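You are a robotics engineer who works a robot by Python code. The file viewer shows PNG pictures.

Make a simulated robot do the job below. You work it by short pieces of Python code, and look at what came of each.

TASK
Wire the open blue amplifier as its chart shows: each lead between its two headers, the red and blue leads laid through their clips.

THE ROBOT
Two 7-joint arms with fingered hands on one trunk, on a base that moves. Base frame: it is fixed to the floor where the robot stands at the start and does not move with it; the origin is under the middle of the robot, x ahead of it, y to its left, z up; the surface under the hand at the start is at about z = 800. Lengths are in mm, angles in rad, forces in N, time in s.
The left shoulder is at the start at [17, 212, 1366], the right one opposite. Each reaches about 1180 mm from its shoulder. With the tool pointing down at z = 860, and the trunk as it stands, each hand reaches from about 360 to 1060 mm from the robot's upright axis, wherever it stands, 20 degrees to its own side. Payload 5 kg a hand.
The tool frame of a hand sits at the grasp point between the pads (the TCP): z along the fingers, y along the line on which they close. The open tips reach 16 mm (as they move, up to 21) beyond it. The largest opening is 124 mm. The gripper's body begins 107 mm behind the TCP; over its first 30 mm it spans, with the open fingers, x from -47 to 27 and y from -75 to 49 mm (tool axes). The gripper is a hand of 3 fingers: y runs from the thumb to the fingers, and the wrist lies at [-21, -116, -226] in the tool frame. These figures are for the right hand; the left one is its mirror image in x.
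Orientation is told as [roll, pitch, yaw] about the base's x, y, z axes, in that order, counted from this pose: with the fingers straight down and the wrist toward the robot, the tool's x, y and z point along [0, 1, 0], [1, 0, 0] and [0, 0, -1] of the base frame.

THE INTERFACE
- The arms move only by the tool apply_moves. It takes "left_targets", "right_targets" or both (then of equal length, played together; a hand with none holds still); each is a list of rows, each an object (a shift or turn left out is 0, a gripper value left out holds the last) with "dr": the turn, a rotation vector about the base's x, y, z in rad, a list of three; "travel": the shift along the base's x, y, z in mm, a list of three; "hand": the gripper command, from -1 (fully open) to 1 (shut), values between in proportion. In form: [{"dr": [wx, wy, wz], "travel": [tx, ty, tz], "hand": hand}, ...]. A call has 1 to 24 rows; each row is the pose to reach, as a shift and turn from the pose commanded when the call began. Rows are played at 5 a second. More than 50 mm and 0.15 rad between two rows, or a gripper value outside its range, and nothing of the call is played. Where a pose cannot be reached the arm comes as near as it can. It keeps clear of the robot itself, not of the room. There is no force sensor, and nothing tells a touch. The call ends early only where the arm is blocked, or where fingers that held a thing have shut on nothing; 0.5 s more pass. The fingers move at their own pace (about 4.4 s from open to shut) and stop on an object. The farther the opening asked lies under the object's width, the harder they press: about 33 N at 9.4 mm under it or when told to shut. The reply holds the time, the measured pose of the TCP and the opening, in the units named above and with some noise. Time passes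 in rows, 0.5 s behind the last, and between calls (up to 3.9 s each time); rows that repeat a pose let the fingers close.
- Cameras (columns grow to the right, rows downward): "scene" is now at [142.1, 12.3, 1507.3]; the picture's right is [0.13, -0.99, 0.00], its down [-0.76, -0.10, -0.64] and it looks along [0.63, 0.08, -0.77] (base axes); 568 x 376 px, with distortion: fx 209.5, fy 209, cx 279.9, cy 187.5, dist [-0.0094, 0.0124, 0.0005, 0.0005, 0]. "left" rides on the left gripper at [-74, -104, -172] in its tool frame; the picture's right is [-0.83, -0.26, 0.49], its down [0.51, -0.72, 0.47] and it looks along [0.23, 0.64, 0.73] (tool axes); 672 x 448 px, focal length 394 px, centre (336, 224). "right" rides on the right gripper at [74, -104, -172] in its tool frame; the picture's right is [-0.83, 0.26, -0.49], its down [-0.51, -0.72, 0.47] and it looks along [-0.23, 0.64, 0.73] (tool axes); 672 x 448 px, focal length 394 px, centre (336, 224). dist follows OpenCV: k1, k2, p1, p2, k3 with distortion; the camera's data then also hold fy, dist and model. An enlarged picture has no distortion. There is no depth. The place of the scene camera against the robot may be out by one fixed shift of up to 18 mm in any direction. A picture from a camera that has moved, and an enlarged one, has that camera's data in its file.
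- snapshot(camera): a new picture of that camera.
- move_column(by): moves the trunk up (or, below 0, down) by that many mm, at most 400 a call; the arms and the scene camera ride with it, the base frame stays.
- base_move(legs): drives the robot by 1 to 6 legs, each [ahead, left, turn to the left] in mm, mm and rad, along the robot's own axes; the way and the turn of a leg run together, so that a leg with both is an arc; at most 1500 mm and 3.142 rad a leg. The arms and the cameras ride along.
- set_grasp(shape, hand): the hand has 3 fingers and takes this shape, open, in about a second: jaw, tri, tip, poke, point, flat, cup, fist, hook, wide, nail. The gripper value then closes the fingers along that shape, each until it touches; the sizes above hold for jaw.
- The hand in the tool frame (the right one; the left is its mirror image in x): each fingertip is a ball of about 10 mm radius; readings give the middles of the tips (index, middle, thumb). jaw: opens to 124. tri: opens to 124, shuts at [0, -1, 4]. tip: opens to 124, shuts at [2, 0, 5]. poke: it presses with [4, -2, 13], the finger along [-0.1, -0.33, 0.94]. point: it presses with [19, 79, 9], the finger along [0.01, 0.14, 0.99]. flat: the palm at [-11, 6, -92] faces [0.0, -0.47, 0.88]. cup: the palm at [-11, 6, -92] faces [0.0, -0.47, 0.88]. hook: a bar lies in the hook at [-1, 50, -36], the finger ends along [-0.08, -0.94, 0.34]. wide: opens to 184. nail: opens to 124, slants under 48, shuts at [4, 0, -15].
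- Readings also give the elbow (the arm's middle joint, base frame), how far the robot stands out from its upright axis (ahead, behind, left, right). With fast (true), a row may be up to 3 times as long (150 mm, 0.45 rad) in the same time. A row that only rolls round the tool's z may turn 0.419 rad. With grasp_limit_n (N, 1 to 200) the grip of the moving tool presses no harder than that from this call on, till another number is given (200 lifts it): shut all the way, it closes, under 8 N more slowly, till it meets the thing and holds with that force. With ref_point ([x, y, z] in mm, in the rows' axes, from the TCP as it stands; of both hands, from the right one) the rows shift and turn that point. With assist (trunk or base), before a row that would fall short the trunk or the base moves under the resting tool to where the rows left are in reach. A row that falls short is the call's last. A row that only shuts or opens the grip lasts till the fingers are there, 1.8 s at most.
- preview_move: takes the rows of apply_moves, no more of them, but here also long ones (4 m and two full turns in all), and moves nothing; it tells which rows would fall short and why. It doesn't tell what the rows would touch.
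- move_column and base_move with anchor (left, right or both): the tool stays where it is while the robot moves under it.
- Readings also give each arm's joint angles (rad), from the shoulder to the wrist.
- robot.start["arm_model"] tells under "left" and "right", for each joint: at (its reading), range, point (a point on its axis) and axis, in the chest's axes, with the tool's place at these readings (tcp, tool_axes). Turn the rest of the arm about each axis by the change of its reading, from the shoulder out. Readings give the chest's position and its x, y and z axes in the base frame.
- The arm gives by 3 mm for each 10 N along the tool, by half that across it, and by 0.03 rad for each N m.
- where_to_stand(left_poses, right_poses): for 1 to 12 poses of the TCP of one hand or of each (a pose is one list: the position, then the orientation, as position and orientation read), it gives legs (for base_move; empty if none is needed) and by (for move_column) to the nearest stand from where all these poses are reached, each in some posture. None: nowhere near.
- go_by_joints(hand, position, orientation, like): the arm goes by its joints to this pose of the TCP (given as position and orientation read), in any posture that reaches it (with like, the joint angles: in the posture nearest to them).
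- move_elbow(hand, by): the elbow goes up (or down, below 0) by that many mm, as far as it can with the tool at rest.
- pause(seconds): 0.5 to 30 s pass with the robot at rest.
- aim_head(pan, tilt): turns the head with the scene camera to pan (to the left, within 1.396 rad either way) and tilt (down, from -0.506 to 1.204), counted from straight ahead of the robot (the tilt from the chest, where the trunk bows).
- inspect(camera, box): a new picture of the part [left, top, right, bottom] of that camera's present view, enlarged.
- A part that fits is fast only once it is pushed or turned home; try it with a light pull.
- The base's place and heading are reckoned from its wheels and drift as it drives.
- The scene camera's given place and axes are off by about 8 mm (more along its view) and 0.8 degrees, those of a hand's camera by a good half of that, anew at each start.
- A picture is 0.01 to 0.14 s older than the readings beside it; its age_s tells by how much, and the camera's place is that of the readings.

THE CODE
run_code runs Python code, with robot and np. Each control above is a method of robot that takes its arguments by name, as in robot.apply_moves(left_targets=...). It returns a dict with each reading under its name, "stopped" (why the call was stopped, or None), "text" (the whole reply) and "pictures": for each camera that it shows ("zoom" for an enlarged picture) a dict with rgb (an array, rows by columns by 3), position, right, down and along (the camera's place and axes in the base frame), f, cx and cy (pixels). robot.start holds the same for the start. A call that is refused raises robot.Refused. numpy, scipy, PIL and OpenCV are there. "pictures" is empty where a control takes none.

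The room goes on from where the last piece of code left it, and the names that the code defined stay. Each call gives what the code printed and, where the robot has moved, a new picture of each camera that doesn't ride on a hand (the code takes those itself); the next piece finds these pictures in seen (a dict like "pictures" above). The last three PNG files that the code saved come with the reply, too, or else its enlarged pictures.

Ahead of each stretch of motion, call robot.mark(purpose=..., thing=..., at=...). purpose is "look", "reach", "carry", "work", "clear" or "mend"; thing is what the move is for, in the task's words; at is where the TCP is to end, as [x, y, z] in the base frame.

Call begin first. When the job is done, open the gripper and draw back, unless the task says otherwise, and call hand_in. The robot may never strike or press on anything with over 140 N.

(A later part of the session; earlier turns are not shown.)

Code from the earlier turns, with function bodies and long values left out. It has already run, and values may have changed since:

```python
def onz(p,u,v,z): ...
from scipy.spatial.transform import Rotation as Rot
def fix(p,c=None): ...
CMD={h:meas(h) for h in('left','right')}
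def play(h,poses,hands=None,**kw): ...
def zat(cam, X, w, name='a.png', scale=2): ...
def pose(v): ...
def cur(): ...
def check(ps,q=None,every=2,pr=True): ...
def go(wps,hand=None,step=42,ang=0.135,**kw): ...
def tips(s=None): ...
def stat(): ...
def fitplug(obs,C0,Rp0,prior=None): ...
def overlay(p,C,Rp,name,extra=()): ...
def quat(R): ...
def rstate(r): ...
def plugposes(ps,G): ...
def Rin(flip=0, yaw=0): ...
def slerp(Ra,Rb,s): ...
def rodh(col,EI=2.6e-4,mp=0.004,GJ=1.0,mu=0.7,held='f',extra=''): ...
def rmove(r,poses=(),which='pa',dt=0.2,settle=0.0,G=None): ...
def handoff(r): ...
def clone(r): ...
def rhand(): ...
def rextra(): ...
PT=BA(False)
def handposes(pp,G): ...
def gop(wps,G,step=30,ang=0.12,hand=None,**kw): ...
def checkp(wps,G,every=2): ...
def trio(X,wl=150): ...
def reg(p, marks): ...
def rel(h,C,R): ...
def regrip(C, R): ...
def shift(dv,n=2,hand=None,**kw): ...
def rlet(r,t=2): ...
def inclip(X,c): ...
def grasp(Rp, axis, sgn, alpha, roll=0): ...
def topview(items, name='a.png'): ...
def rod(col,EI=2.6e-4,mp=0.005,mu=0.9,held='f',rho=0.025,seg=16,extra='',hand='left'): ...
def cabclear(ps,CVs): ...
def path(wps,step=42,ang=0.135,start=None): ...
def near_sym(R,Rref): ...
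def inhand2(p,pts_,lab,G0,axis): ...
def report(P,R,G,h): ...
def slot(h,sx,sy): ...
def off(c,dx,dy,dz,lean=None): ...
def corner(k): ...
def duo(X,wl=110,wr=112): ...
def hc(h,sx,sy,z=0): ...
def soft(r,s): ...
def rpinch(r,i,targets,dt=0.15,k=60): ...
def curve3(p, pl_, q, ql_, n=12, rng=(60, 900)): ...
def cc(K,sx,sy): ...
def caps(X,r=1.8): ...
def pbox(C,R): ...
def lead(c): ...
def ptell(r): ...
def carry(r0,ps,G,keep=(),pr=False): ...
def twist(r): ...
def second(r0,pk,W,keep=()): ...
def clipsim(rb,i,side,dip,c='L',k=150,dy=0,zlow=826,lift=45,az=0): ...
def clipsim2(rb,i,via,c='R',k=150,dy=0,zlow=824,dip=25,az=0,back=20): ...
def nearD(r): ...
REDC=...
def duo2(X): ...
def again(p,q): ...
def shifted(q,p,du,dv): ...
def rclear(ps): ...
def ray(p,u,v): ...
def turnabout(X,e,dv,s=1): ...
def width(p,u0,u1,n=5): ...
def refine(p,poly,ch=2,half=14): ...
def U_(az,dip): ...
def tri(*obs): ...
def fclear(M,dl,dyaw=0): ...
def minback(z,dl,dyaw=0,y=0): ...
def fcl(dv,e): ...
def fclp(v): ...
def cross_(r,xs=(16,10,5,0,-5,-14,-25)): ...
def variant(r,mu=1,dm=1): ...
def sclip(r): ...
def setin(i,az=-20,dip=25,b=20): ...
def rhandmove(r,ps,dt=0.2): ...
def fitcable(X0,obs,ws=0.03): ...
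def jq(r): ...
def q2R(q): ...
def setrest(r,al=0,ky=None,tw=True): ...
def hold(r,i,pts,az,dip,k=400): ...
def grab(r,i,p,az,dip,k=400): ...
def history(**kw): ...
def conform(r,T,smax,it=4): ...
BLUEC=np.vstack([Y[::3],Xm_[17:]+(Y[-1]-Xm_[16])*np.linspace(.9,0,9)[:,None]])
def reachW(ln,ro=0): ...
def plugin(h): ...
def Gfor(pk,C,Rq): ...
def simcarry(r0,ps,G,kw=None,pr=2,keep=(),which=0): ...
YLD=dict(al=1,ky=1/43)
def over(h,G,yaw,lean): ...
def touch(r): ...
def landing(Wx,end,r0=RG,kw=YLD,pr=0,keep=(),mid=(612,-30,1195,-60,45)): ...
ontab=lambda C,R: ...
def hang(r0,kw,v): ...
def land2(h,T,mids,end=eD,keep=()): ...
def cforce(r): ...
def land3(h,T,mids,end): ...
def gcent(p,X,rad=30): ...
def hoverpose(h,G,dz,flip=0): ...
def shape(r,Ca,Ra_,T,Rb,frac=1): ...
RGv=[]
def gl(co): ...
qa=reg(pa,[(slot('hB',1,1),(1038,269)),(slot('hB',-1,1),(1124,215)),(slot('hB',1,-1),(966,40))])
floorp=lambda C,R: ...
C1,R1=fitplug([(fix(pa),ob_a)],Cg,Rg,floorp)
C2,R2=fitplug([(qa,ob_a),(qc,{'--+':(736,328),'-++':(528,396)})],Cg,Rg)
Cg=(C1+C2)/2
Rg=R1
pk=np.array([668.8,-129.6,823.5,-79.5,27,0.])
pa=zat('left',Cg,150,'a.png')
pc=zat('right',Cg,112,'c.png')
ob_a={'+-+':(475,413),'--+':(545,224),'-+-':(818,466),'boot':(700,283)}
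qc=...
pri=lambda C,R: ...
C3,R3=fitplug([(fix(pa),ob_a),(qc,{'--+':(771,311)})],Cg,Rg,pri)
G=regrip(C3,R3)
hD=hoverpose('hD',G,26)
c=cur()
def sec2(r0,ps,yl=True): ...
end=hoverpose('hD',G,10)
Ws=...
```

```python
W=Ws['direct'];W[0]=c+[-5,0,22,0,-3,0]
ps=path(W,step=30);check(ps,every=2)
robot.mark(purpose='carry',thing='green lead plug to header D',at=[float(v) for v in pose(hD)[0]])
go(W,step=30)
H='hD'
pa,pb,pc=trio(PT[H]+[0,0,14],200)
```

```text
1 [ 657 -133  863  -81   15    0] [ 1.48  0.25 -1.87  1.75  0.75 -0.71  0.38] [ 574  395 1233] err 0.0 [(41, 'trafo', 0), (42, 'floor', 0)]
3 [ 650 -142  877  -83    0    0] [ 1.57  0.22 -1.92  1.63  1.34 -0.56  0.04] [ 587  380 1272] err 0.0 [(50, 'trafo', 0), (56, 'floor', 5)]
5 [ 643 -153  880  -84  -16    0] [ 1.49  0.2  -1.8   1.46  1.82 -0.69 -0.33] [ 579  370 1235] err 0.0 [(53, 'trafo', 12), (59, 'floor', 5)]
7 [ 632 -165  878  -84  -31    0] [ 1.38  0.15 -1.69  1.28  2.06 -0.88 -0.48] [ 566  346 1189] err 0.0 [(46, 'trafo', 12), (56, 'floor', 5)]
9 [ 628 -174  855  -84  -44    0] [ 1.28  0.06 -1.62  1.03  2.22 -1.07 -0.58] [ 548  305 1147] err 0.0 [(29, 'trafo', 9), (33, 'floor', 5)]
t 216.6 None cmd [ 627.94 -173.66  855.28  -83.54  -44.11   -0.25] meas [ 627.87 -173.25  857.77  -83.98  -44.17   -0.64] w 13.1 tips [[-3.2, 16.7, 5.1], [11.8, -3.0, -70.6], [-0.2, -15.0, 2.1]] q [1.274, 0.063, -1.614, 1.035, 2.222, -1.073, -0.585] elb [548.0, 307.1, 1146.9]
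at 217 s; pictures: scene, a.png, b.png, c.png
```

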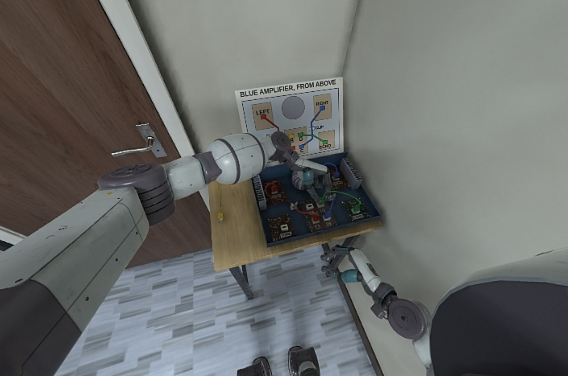

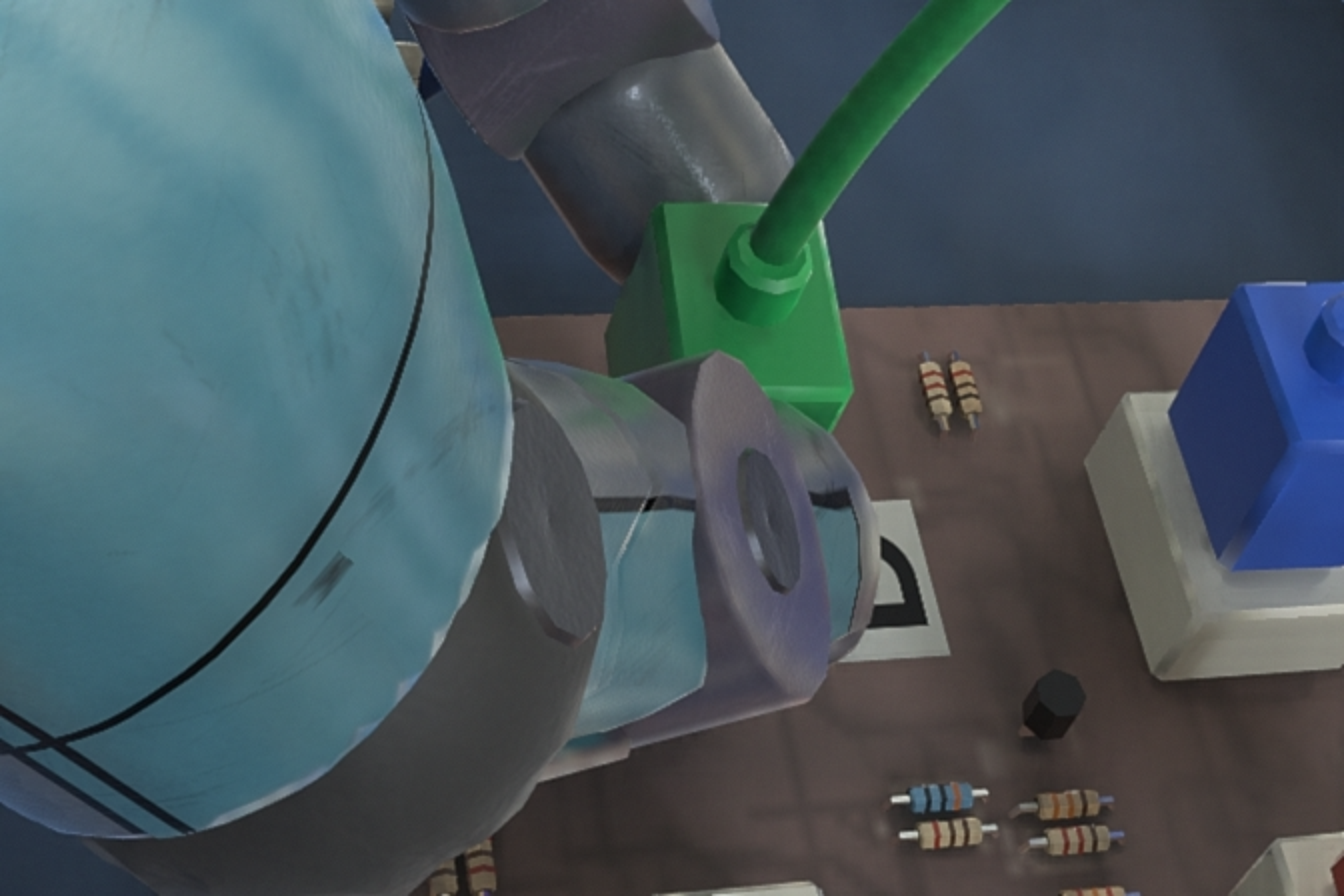

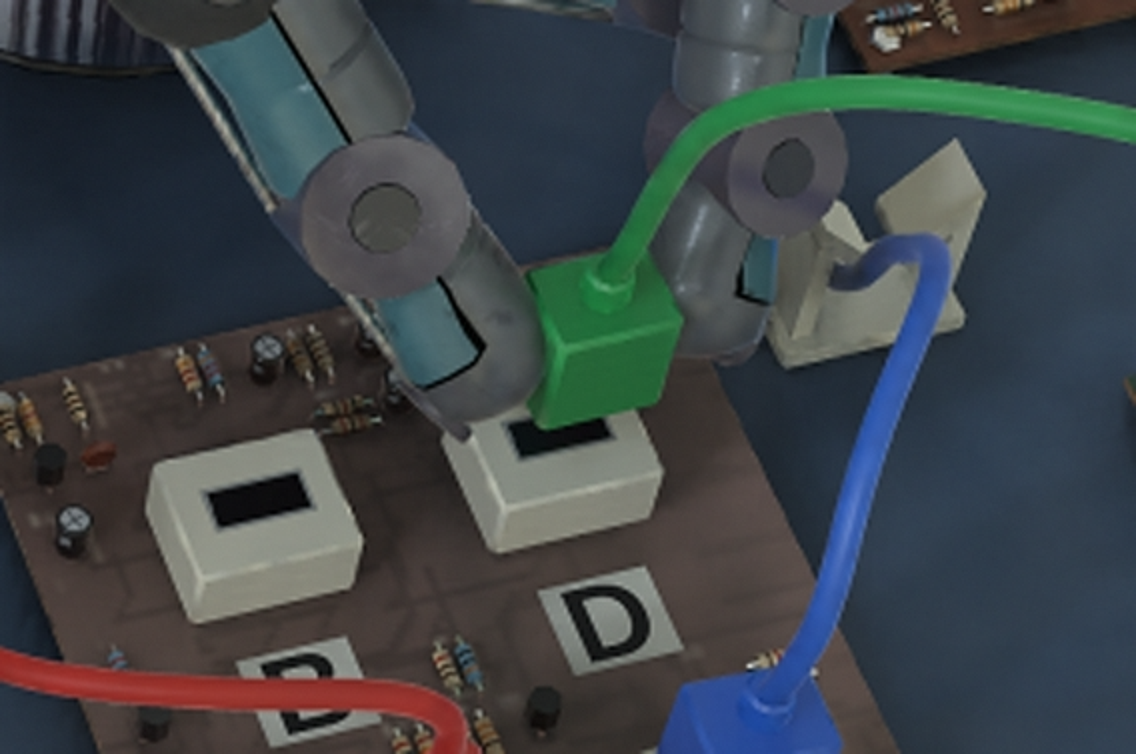

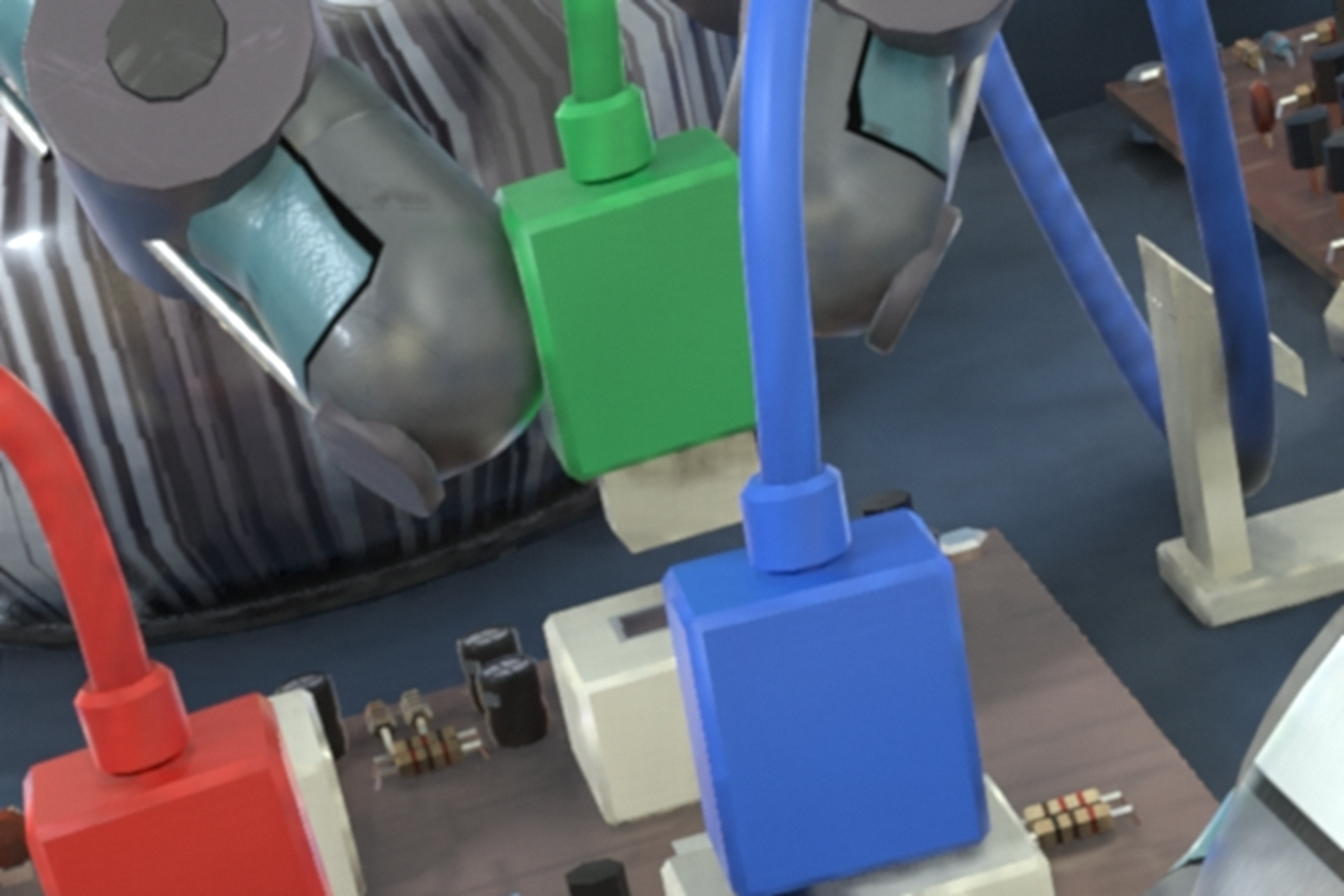

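```python
qb=reg(pb,[(slot(H,-1,-1),(616,438)),(slot(H,-1,1),(518,461)),(slot(H,1,1),(504,422)),(hc(H,-1,-1),(664,472)),(hc(H,-1,1),(502,509))])
qc=reg(pc,[(slot(H,1,1),(609,617)),(slot(H,-1,1),(619,643)),(hc(H,1,1),(542,616)),(hc(H,-1,1),(578,688))])
ob_b={'-+-':(556,349),'---':(685,319),'-++':(524,270),'++-':(537,432),'+--':(660,403)}
ob_c={'-+-':(521,236),'-++':(494,189),'--+':(707,124),'++-':(575,485),'s+-':(611,530),'t+-':(632,554)}
C,R=fitplug([(qb,ob_b),(qc,ob_c)],PT[H]+[0,0,26],Rin(0));rel(H,C,R)
ob_a={'+-+':(604,338),'--+':(658,201),'-+-':(854,391),'boot':(773,245)}
qa=reg(pa,[(C+R@corner(k),u) for k,u in ob_a.items()])
C,R=fitplug([(qb,ob_b),(qc,ob_c),(qa,ob_a)],C,R);rel(H,C,R)
overlay(qb,C,R,'a.png');overlay(qc,C,R,'b.png')
print((tips()-C)@R)
```

```text
scene reg [ 0.24 -0.09 -0.    0.19  0.58 -0.25] res [ 0.01  0.53  0.32  0.26 -1.42  0.43 -0.2  -0.58  1.38 -0.67]
right reg [-0.73  1.22  0.47 -1.93 -0.97 -0.07] res [-0.9   1.11  0.31  0.02  0.67 -0.11 -0.25 -0.69]
fit rms mm 0.28 max 0.6
tongue tip from slot [-0.75 -0.47  6.49] centre [-0.88 -0.37 24.49] turn xyz [-0.3  -0.39 -0.06]
left reg [-1.84 -0.3  -0.28 -0.16 -1.85 -0.69] res [-0.64  0.96 -2.41  1.16  1.96 -2.51  0.5   0.44]
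fit rms mm 0.26 max 0.55
tongue tip from slot [-0.74 -0.57  6.49] centre [-0.88 -0.4  24.49] turn xyz [-0.55 -0.45 -0.74]
[[ -4.82 -14.86   1.28]
 [-48.26  10.75  62.92]
 [ -4.93  17.1    2.47]]
at 217 s; pictures: a.png, b.png
```

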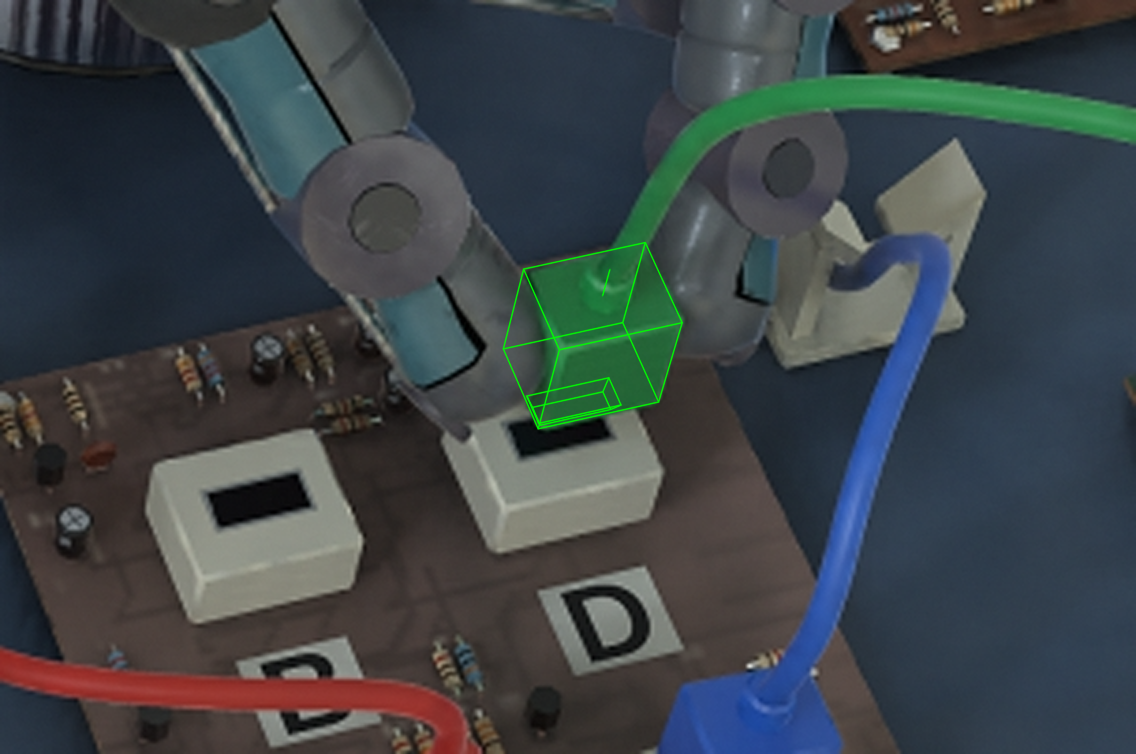

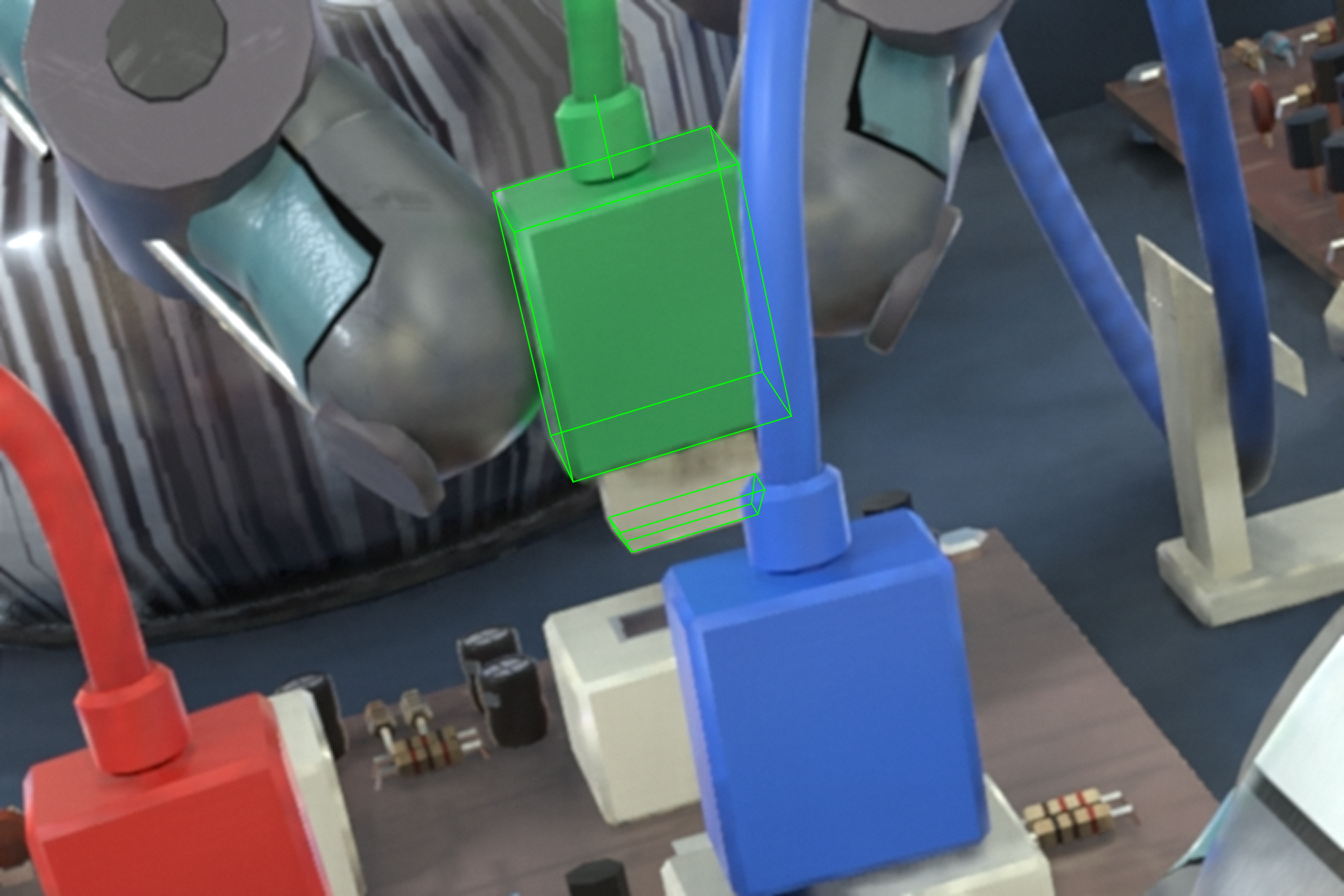

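```python
robot.mark(purpose='work',thing='press the green plug into header D',at=[float(v) for v in CMD['left'][0]+[0,0,-19]])
P,R_=CMD['left']
play('left',[(P+np.array(v),R_) for v in [(0.5,0.5,-4),(0.5,0.5,-7),(0.3,0.5,-10),(0,0.5,-13)]]);stat()
pb,pc=duo2(PT[H]+[0,0,14])
overlay(again(pc,qc),PT[H]+[0,0,14],Rin(0),'a.png')
```

```text
t 218.2 None cmd [ 627.94 -173.16  842.28  -83.54  -44.11   -0.25] meas [ 628.27 -173.95  846.47  -83.65  -44.17   -0.32] w 15.0 tips [[-1.5, 17.2, 4.7], [12.5, -3.1, -72.5], [-1.4, -16.7, 2.8]] q [1.26, 0.052, -1.611, 1.009, 2.215, -1.08, -0.6] elb [546.3, 299.5, 1144.9]
at 218 s; pictures: scene, b.png, c.png, a.png
```

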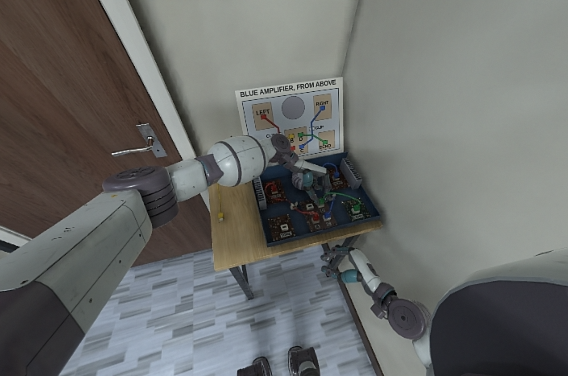

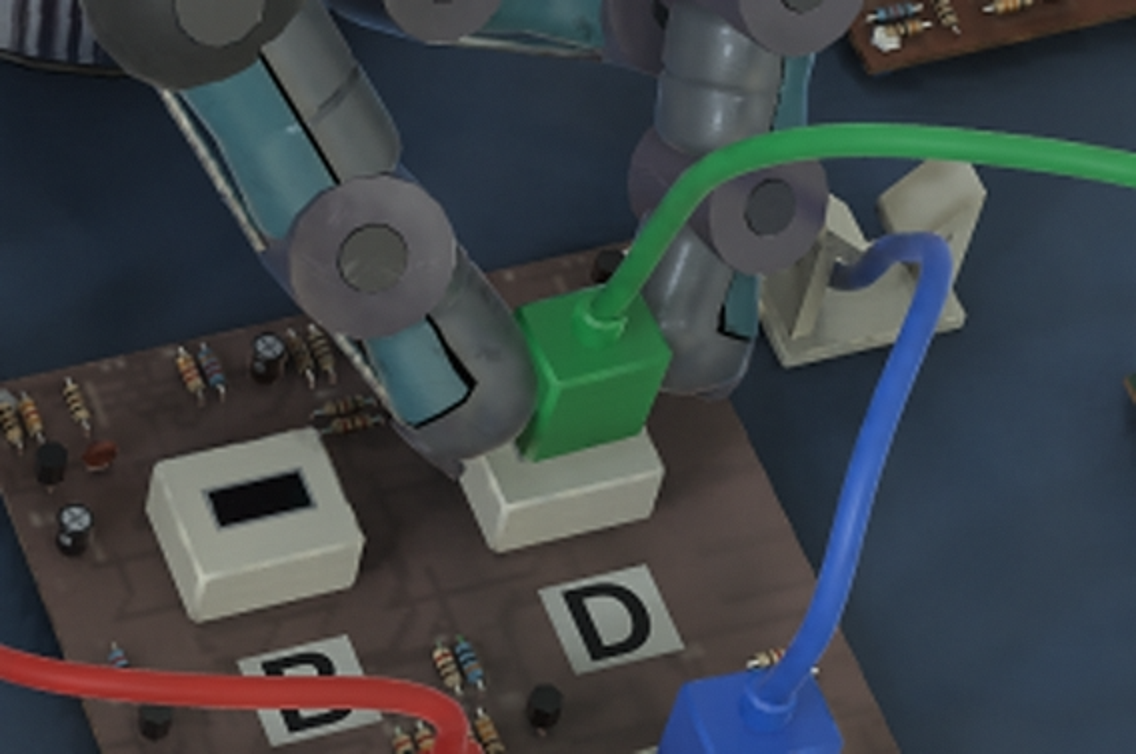

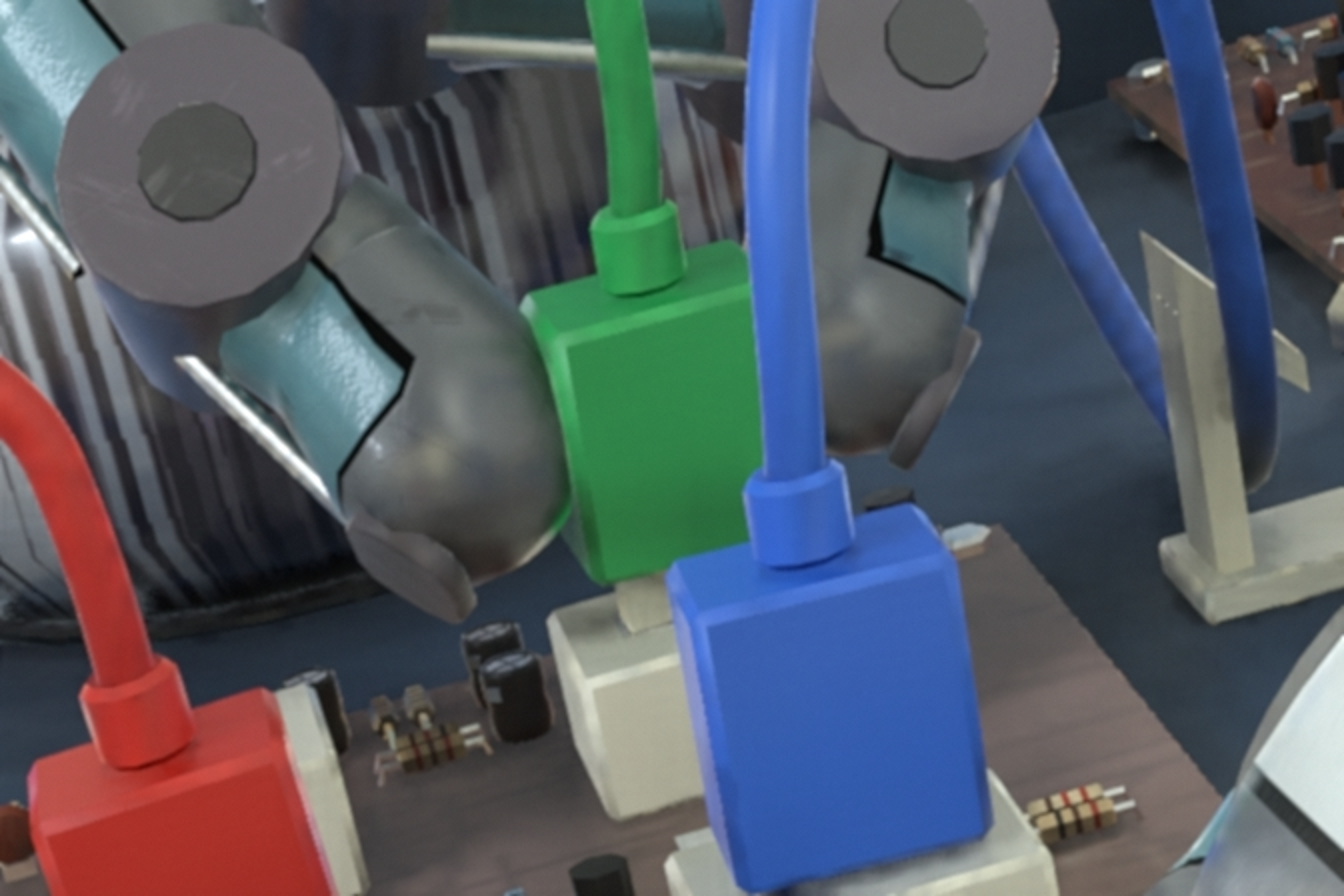

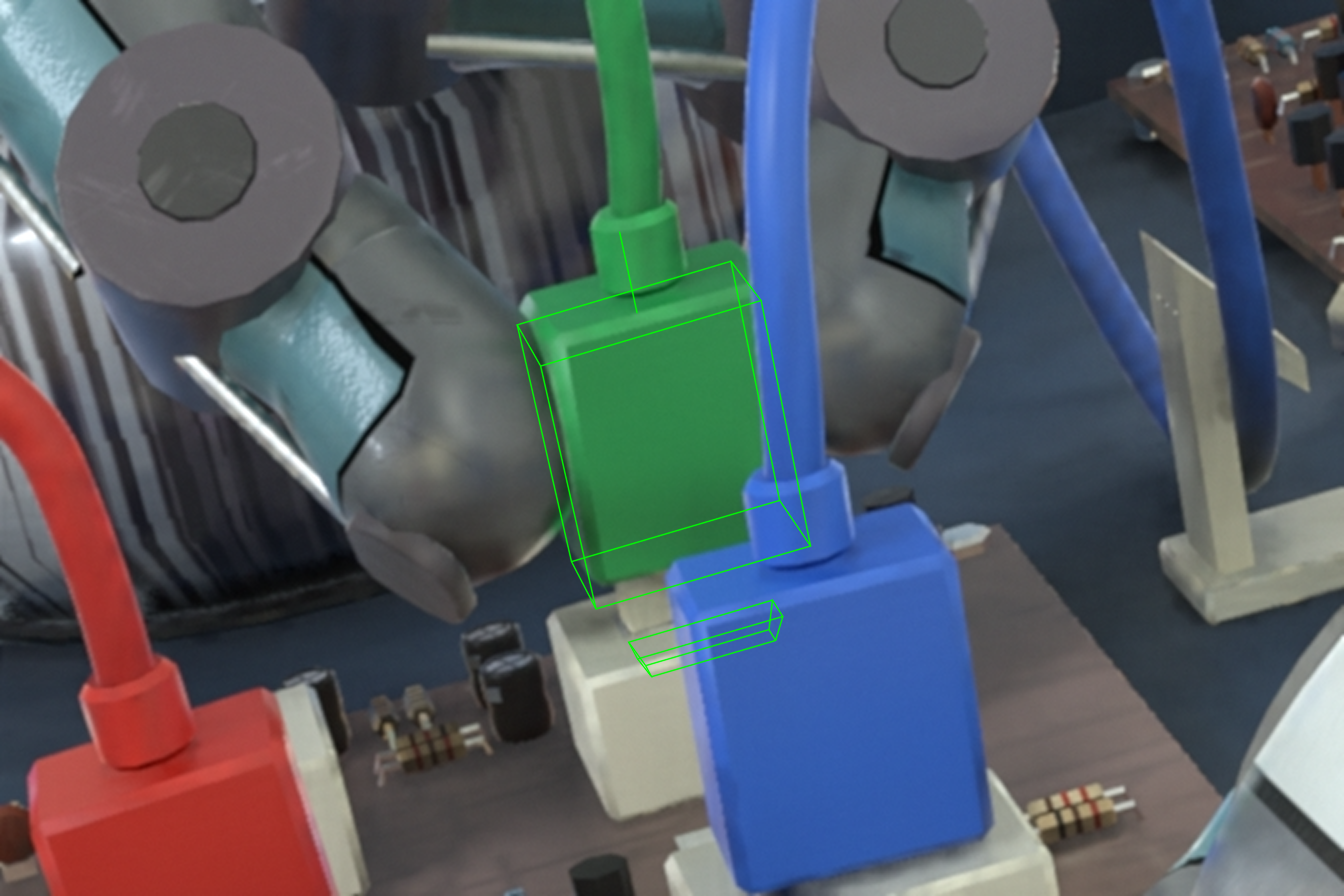

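```python
qb2=shifted(qb,pb,1,-1);qc2=shifted(qc,pc,3,-4)
ob_b={'-+-':(553,385),'---':(673,352),'-++':(516,306),'++-':(532,464),'+--':(645,432)}
ob_c={'-+-':(556,346),'-++':(520,295),'--+':(734,236),'++-':(601,590)}
C,R=fitplug([(qb2,ob_b),(qc2,ob_c)],PT[H]+[0,0,15],Rin(0));tip,e=rel(H,C,R)
print((tips()-C)@R)
```

```text
fit rms mm 0.2 max 0.43
tongue tip from slot [ 0.09 -0.08 -2.5 ] centre [-0.33 -0.42 15.49] turn xyz [ 1.04 -1.38  2.8 ]
[[ -1.95 -15.97   1.71]
 [-45.51   7.58  65.87]
 [ -2.51  17.98   1.91]]
at 218 s; pictures: none, as the robot has not moved
```

```python
shift([-1.2,0.3,-7.5],n=3)
pb,pc=duo2(PT[H]+[0,0,14])
overlay(again(pc,qc),PT[H]+[0,0,10],Rin(0),'a.png')
```

```text
t 219.2 None cmd [ 626.74 -172.86  834.78  -83.54  -44.11   -0.25] meas [ 627.77 -173.75  840.67  -83.7   -44.23   -0.32] w 14.0 tips [[-2.5, 15.7, 5.3], [12.7, -3.2, -72.1], [-0.7, -15.5, 2.9]] q [1.251, 0.049, -1.607, 0.998, 2.211, -1.082, -0.611] elb [541.5, 297.2, 1139.7]
at 219 s; pictures: scene, b.png, c.png, a.png
```

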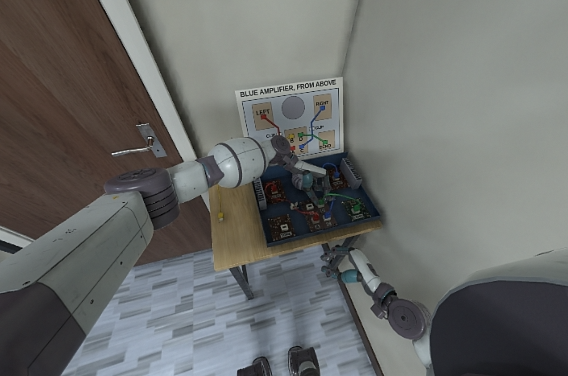

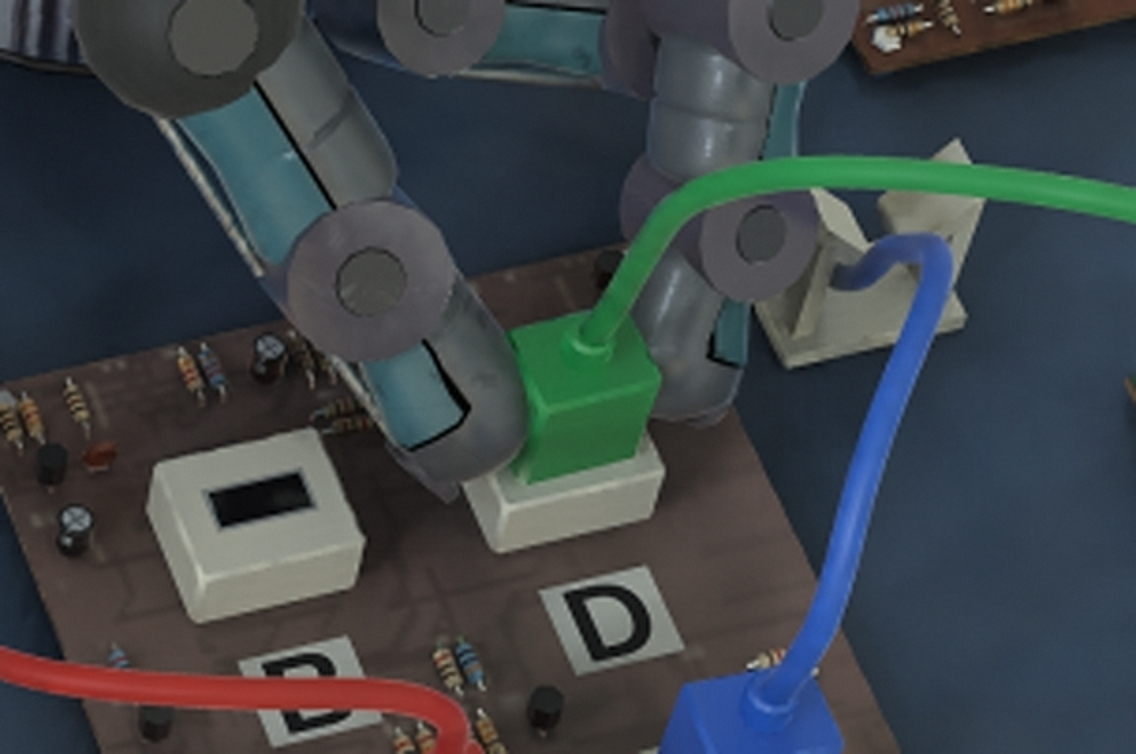

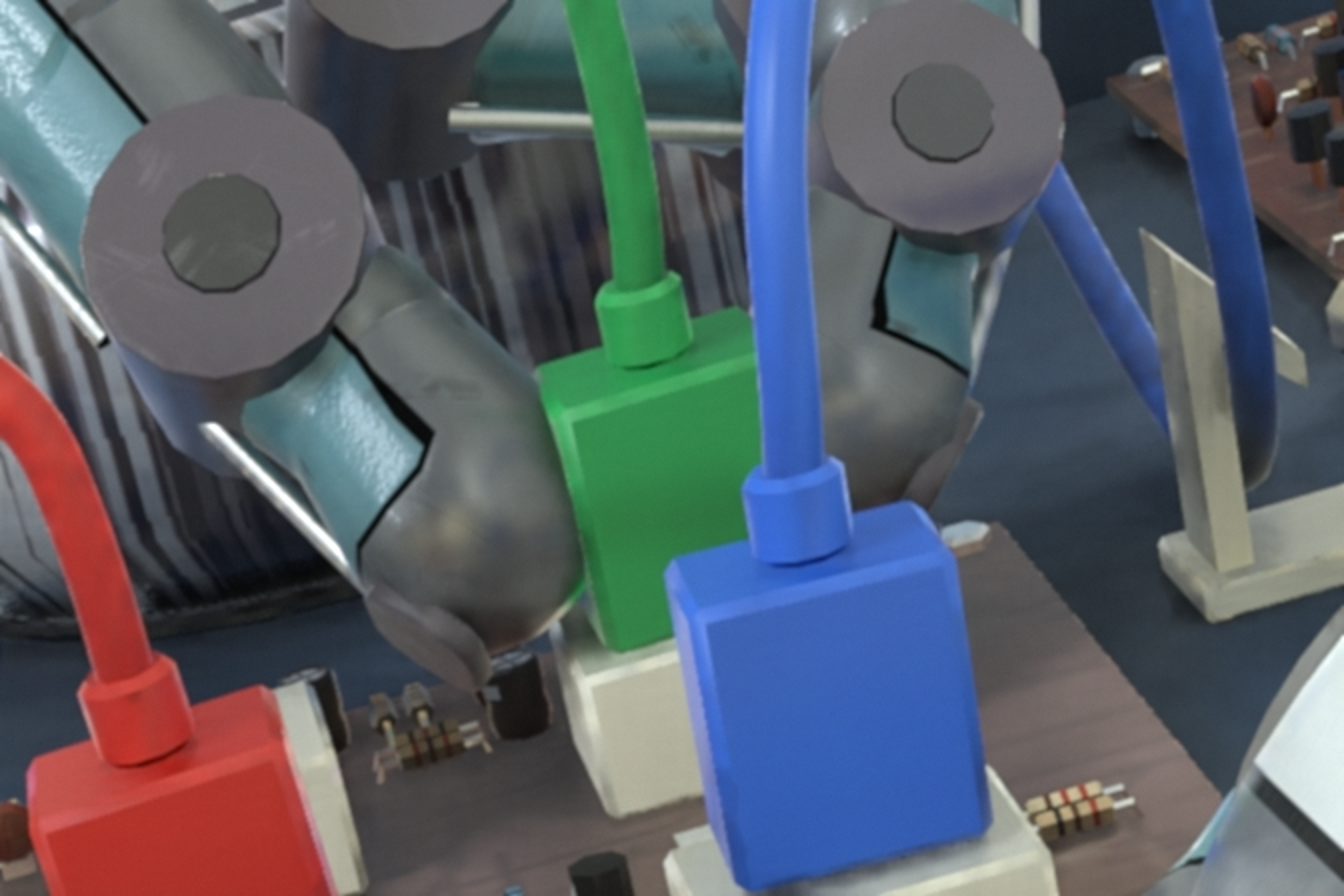

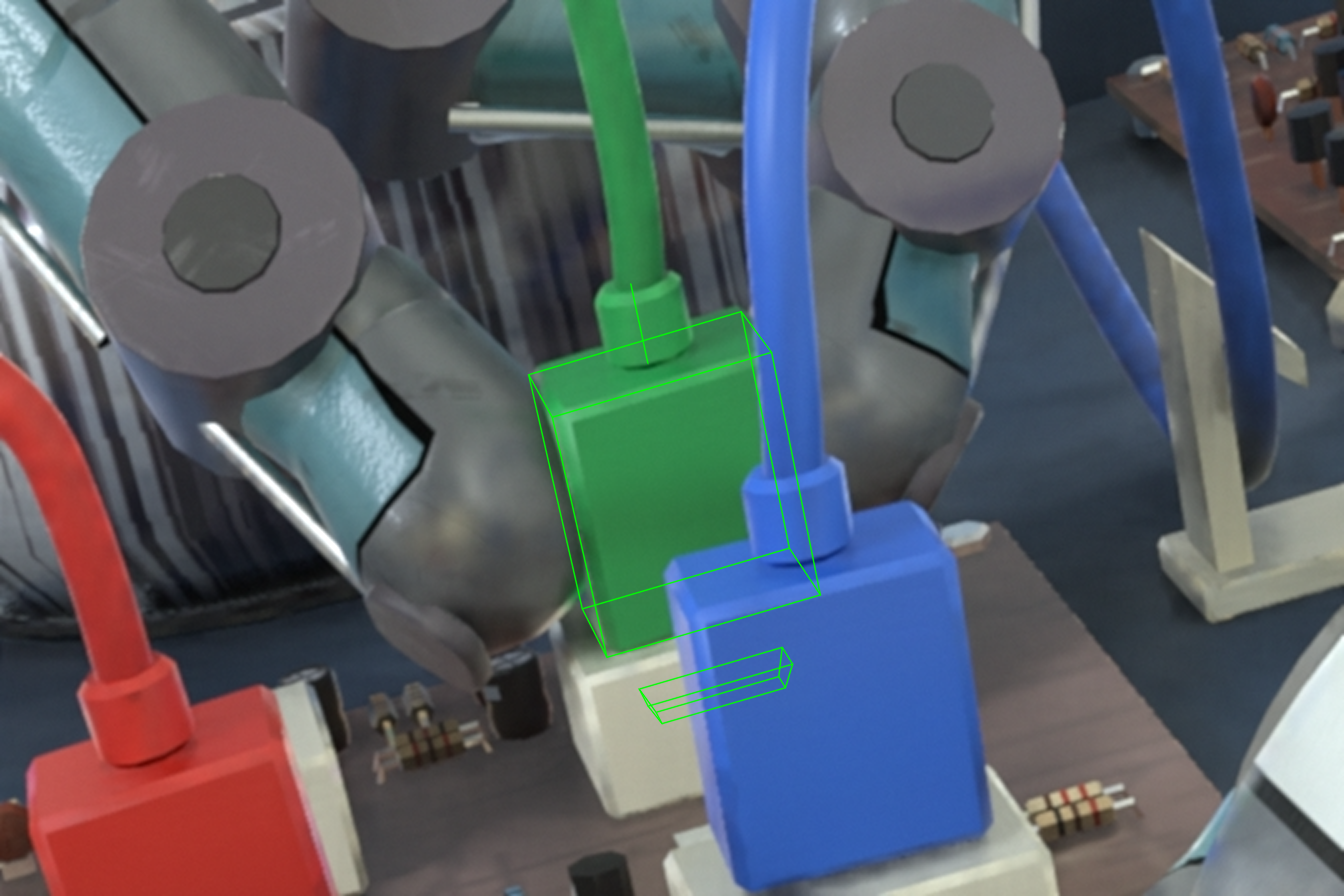

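```python
robot.mark(purpose='work',thing='light pull on the green plug in header D',at=[float(v) for v in CMD['left'][0]+[1.2,0,11.5]])
shift([1.2,-0.3,11.5],n=2)
pb,pc=duo2(PT[H]+[0,0,14])
overlay(again(pc,qc),PT[H]+[0,0,10],Rin(0),'a.png')
```

```text
t 220.0 None cmd [ 627.94 -173.16  846.28  -83.54  -44.11   -0.25] meas [ 626.68 -172.94  844.56  -83.59  -44.     -0.08] w 13.3 tips [[-2.5, 15.7, 5.3], [12.7, -3.2, -72.1], [0.7, -15.5, 2.6]] q [1.26, 0.056, -1.607, 1.018, 2.203, -1.079, -0.592] elb [543.2, 303.3, 1139.6]
at 220 s; pictures: scene, b.png, c.png, a.png
```

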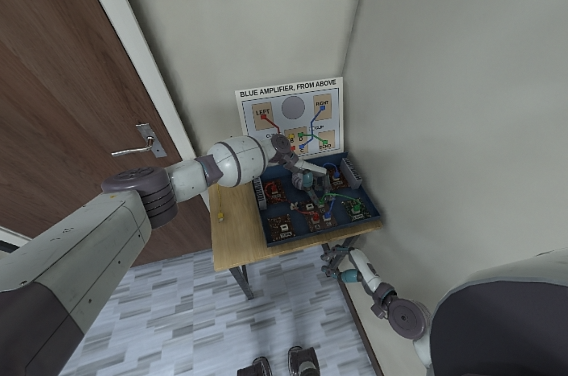

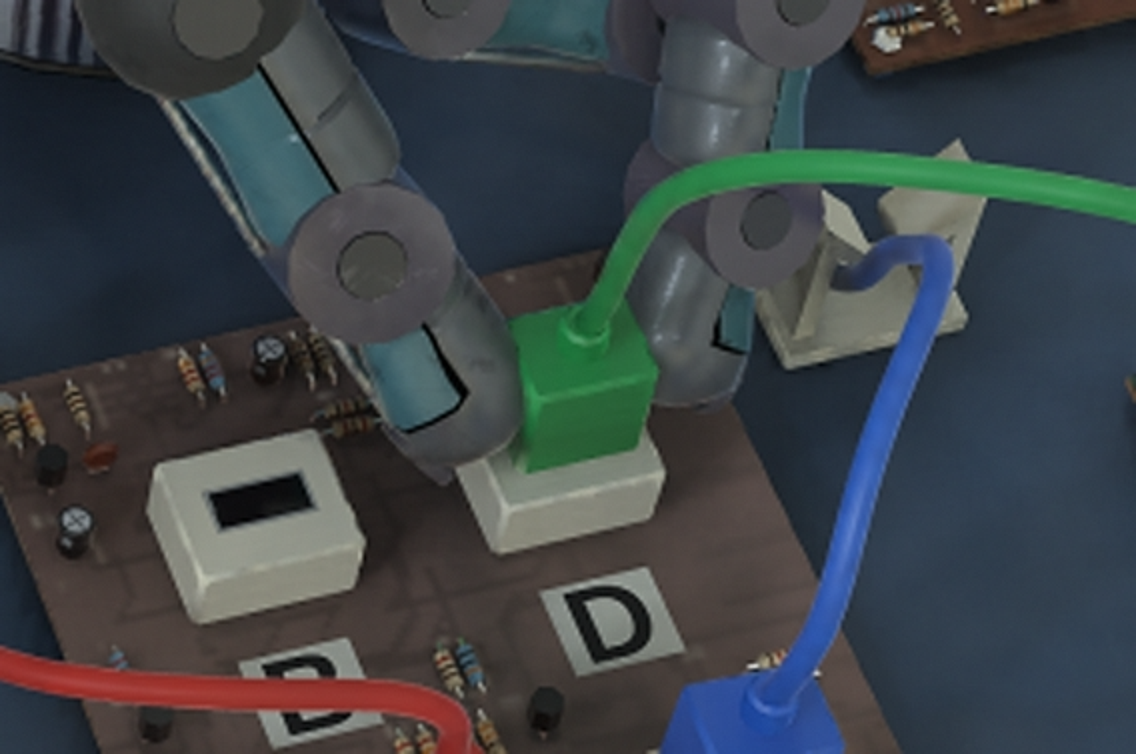

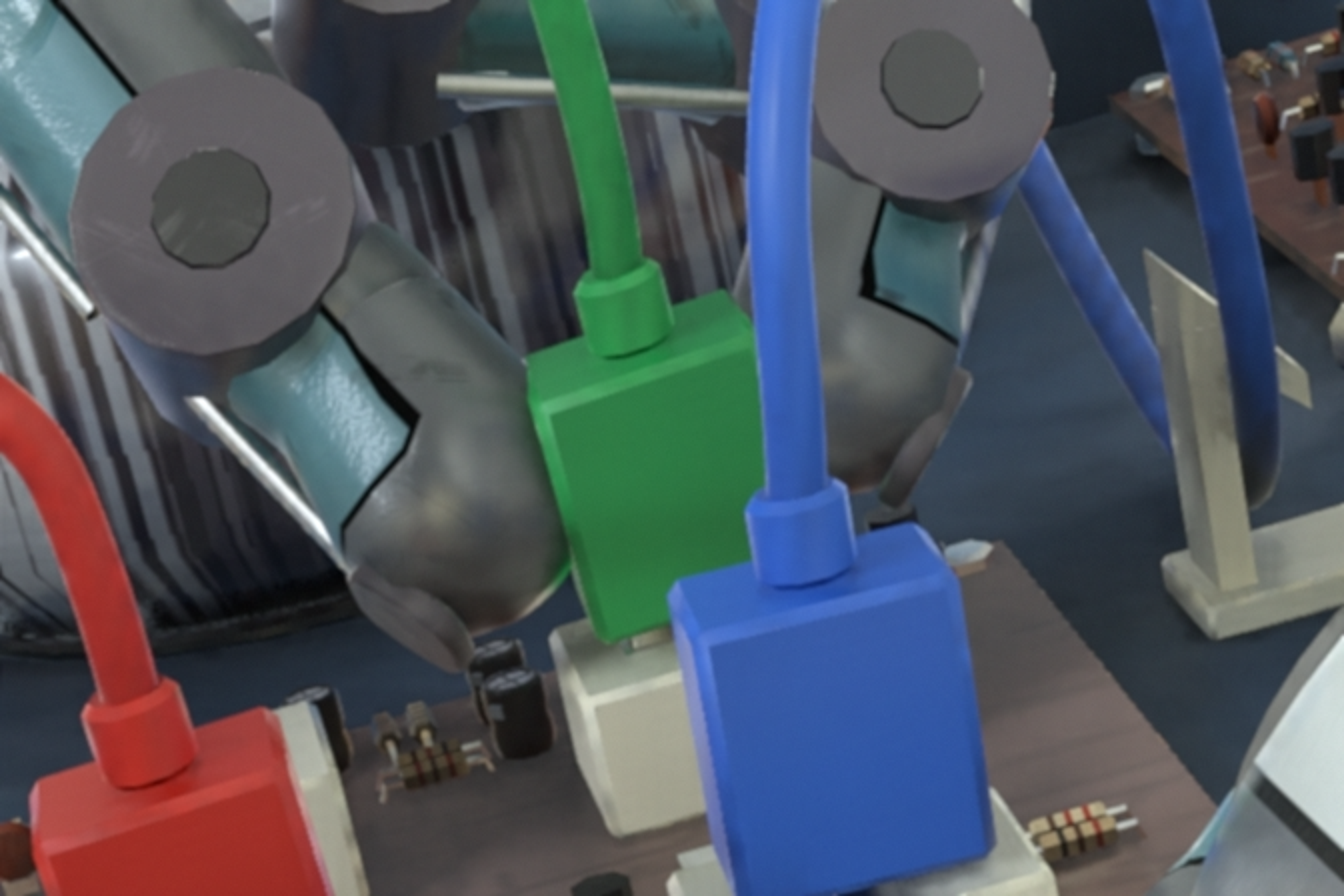

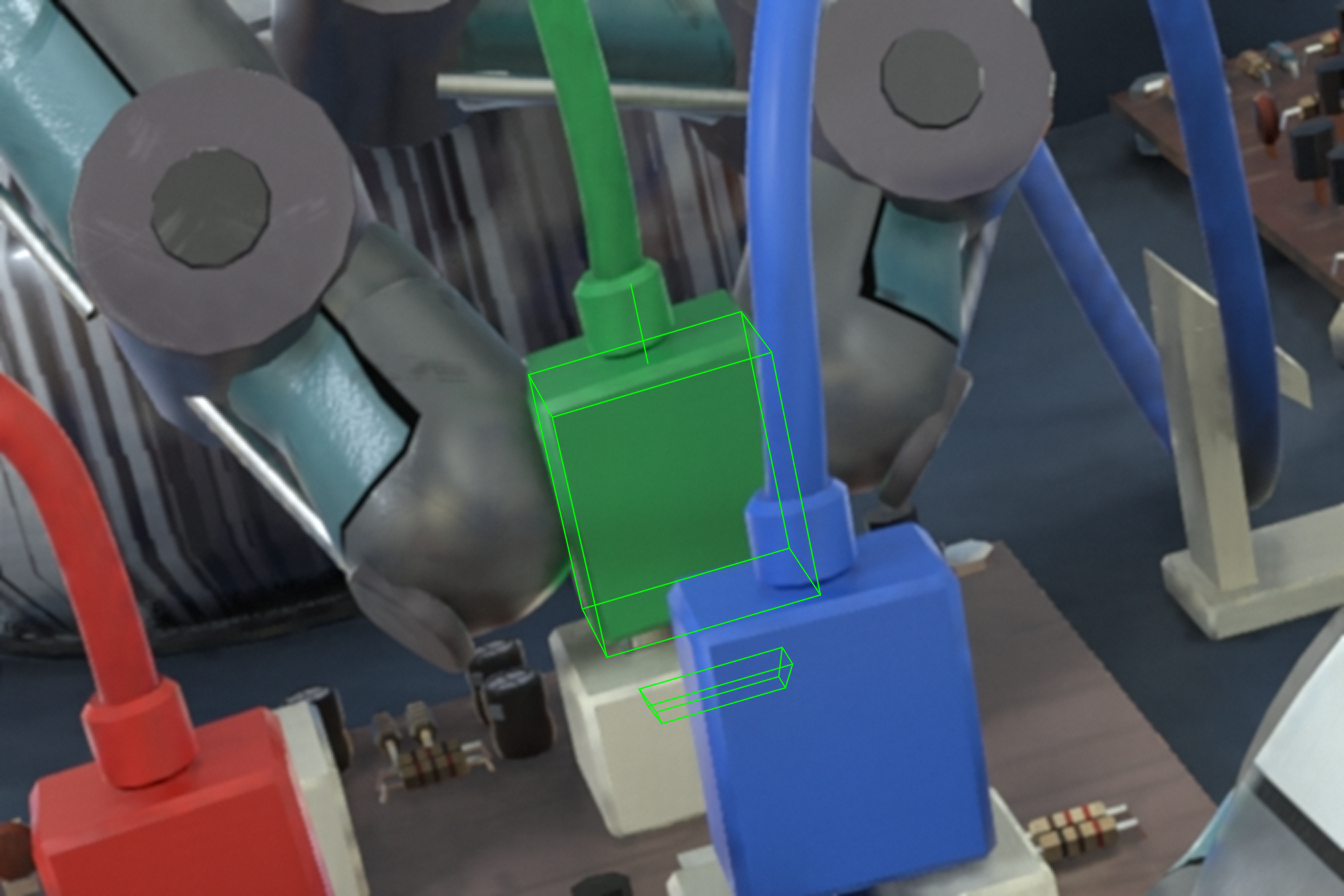

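```python
robot.mark(purpose='clear',thing='let go of the green plug in header D',at=[float(v) for v in CMD['left'][0]])
play('left',[CMD['left']],[0.63]);stat()
pb,pc=duo2(PT[H]+[0,0,14])
overlay(again(pc,qc),PT[H]+[0,0,10],Rin(0),'a.png')
```

```text
t 221.5 None cmd [ 627.94 -173.16  846.28  -83.54  -44.11   -0.25] meas [ 626.78 -173.43  847.56  -83.65  -44.06   -0.08] w 22.7 tips [[-2.0, 20.5, 4.6], [12.2, -5.2, -60.5], [0.2, -23.0, 2.4]] q [1.26, 0.056, -1.606, 1.018, 2.204, -1.08, -0.592] elb [543.2, 303.3, 1139.6]
at 221 s; pictures: scene, b.png, c.png, a.png
```

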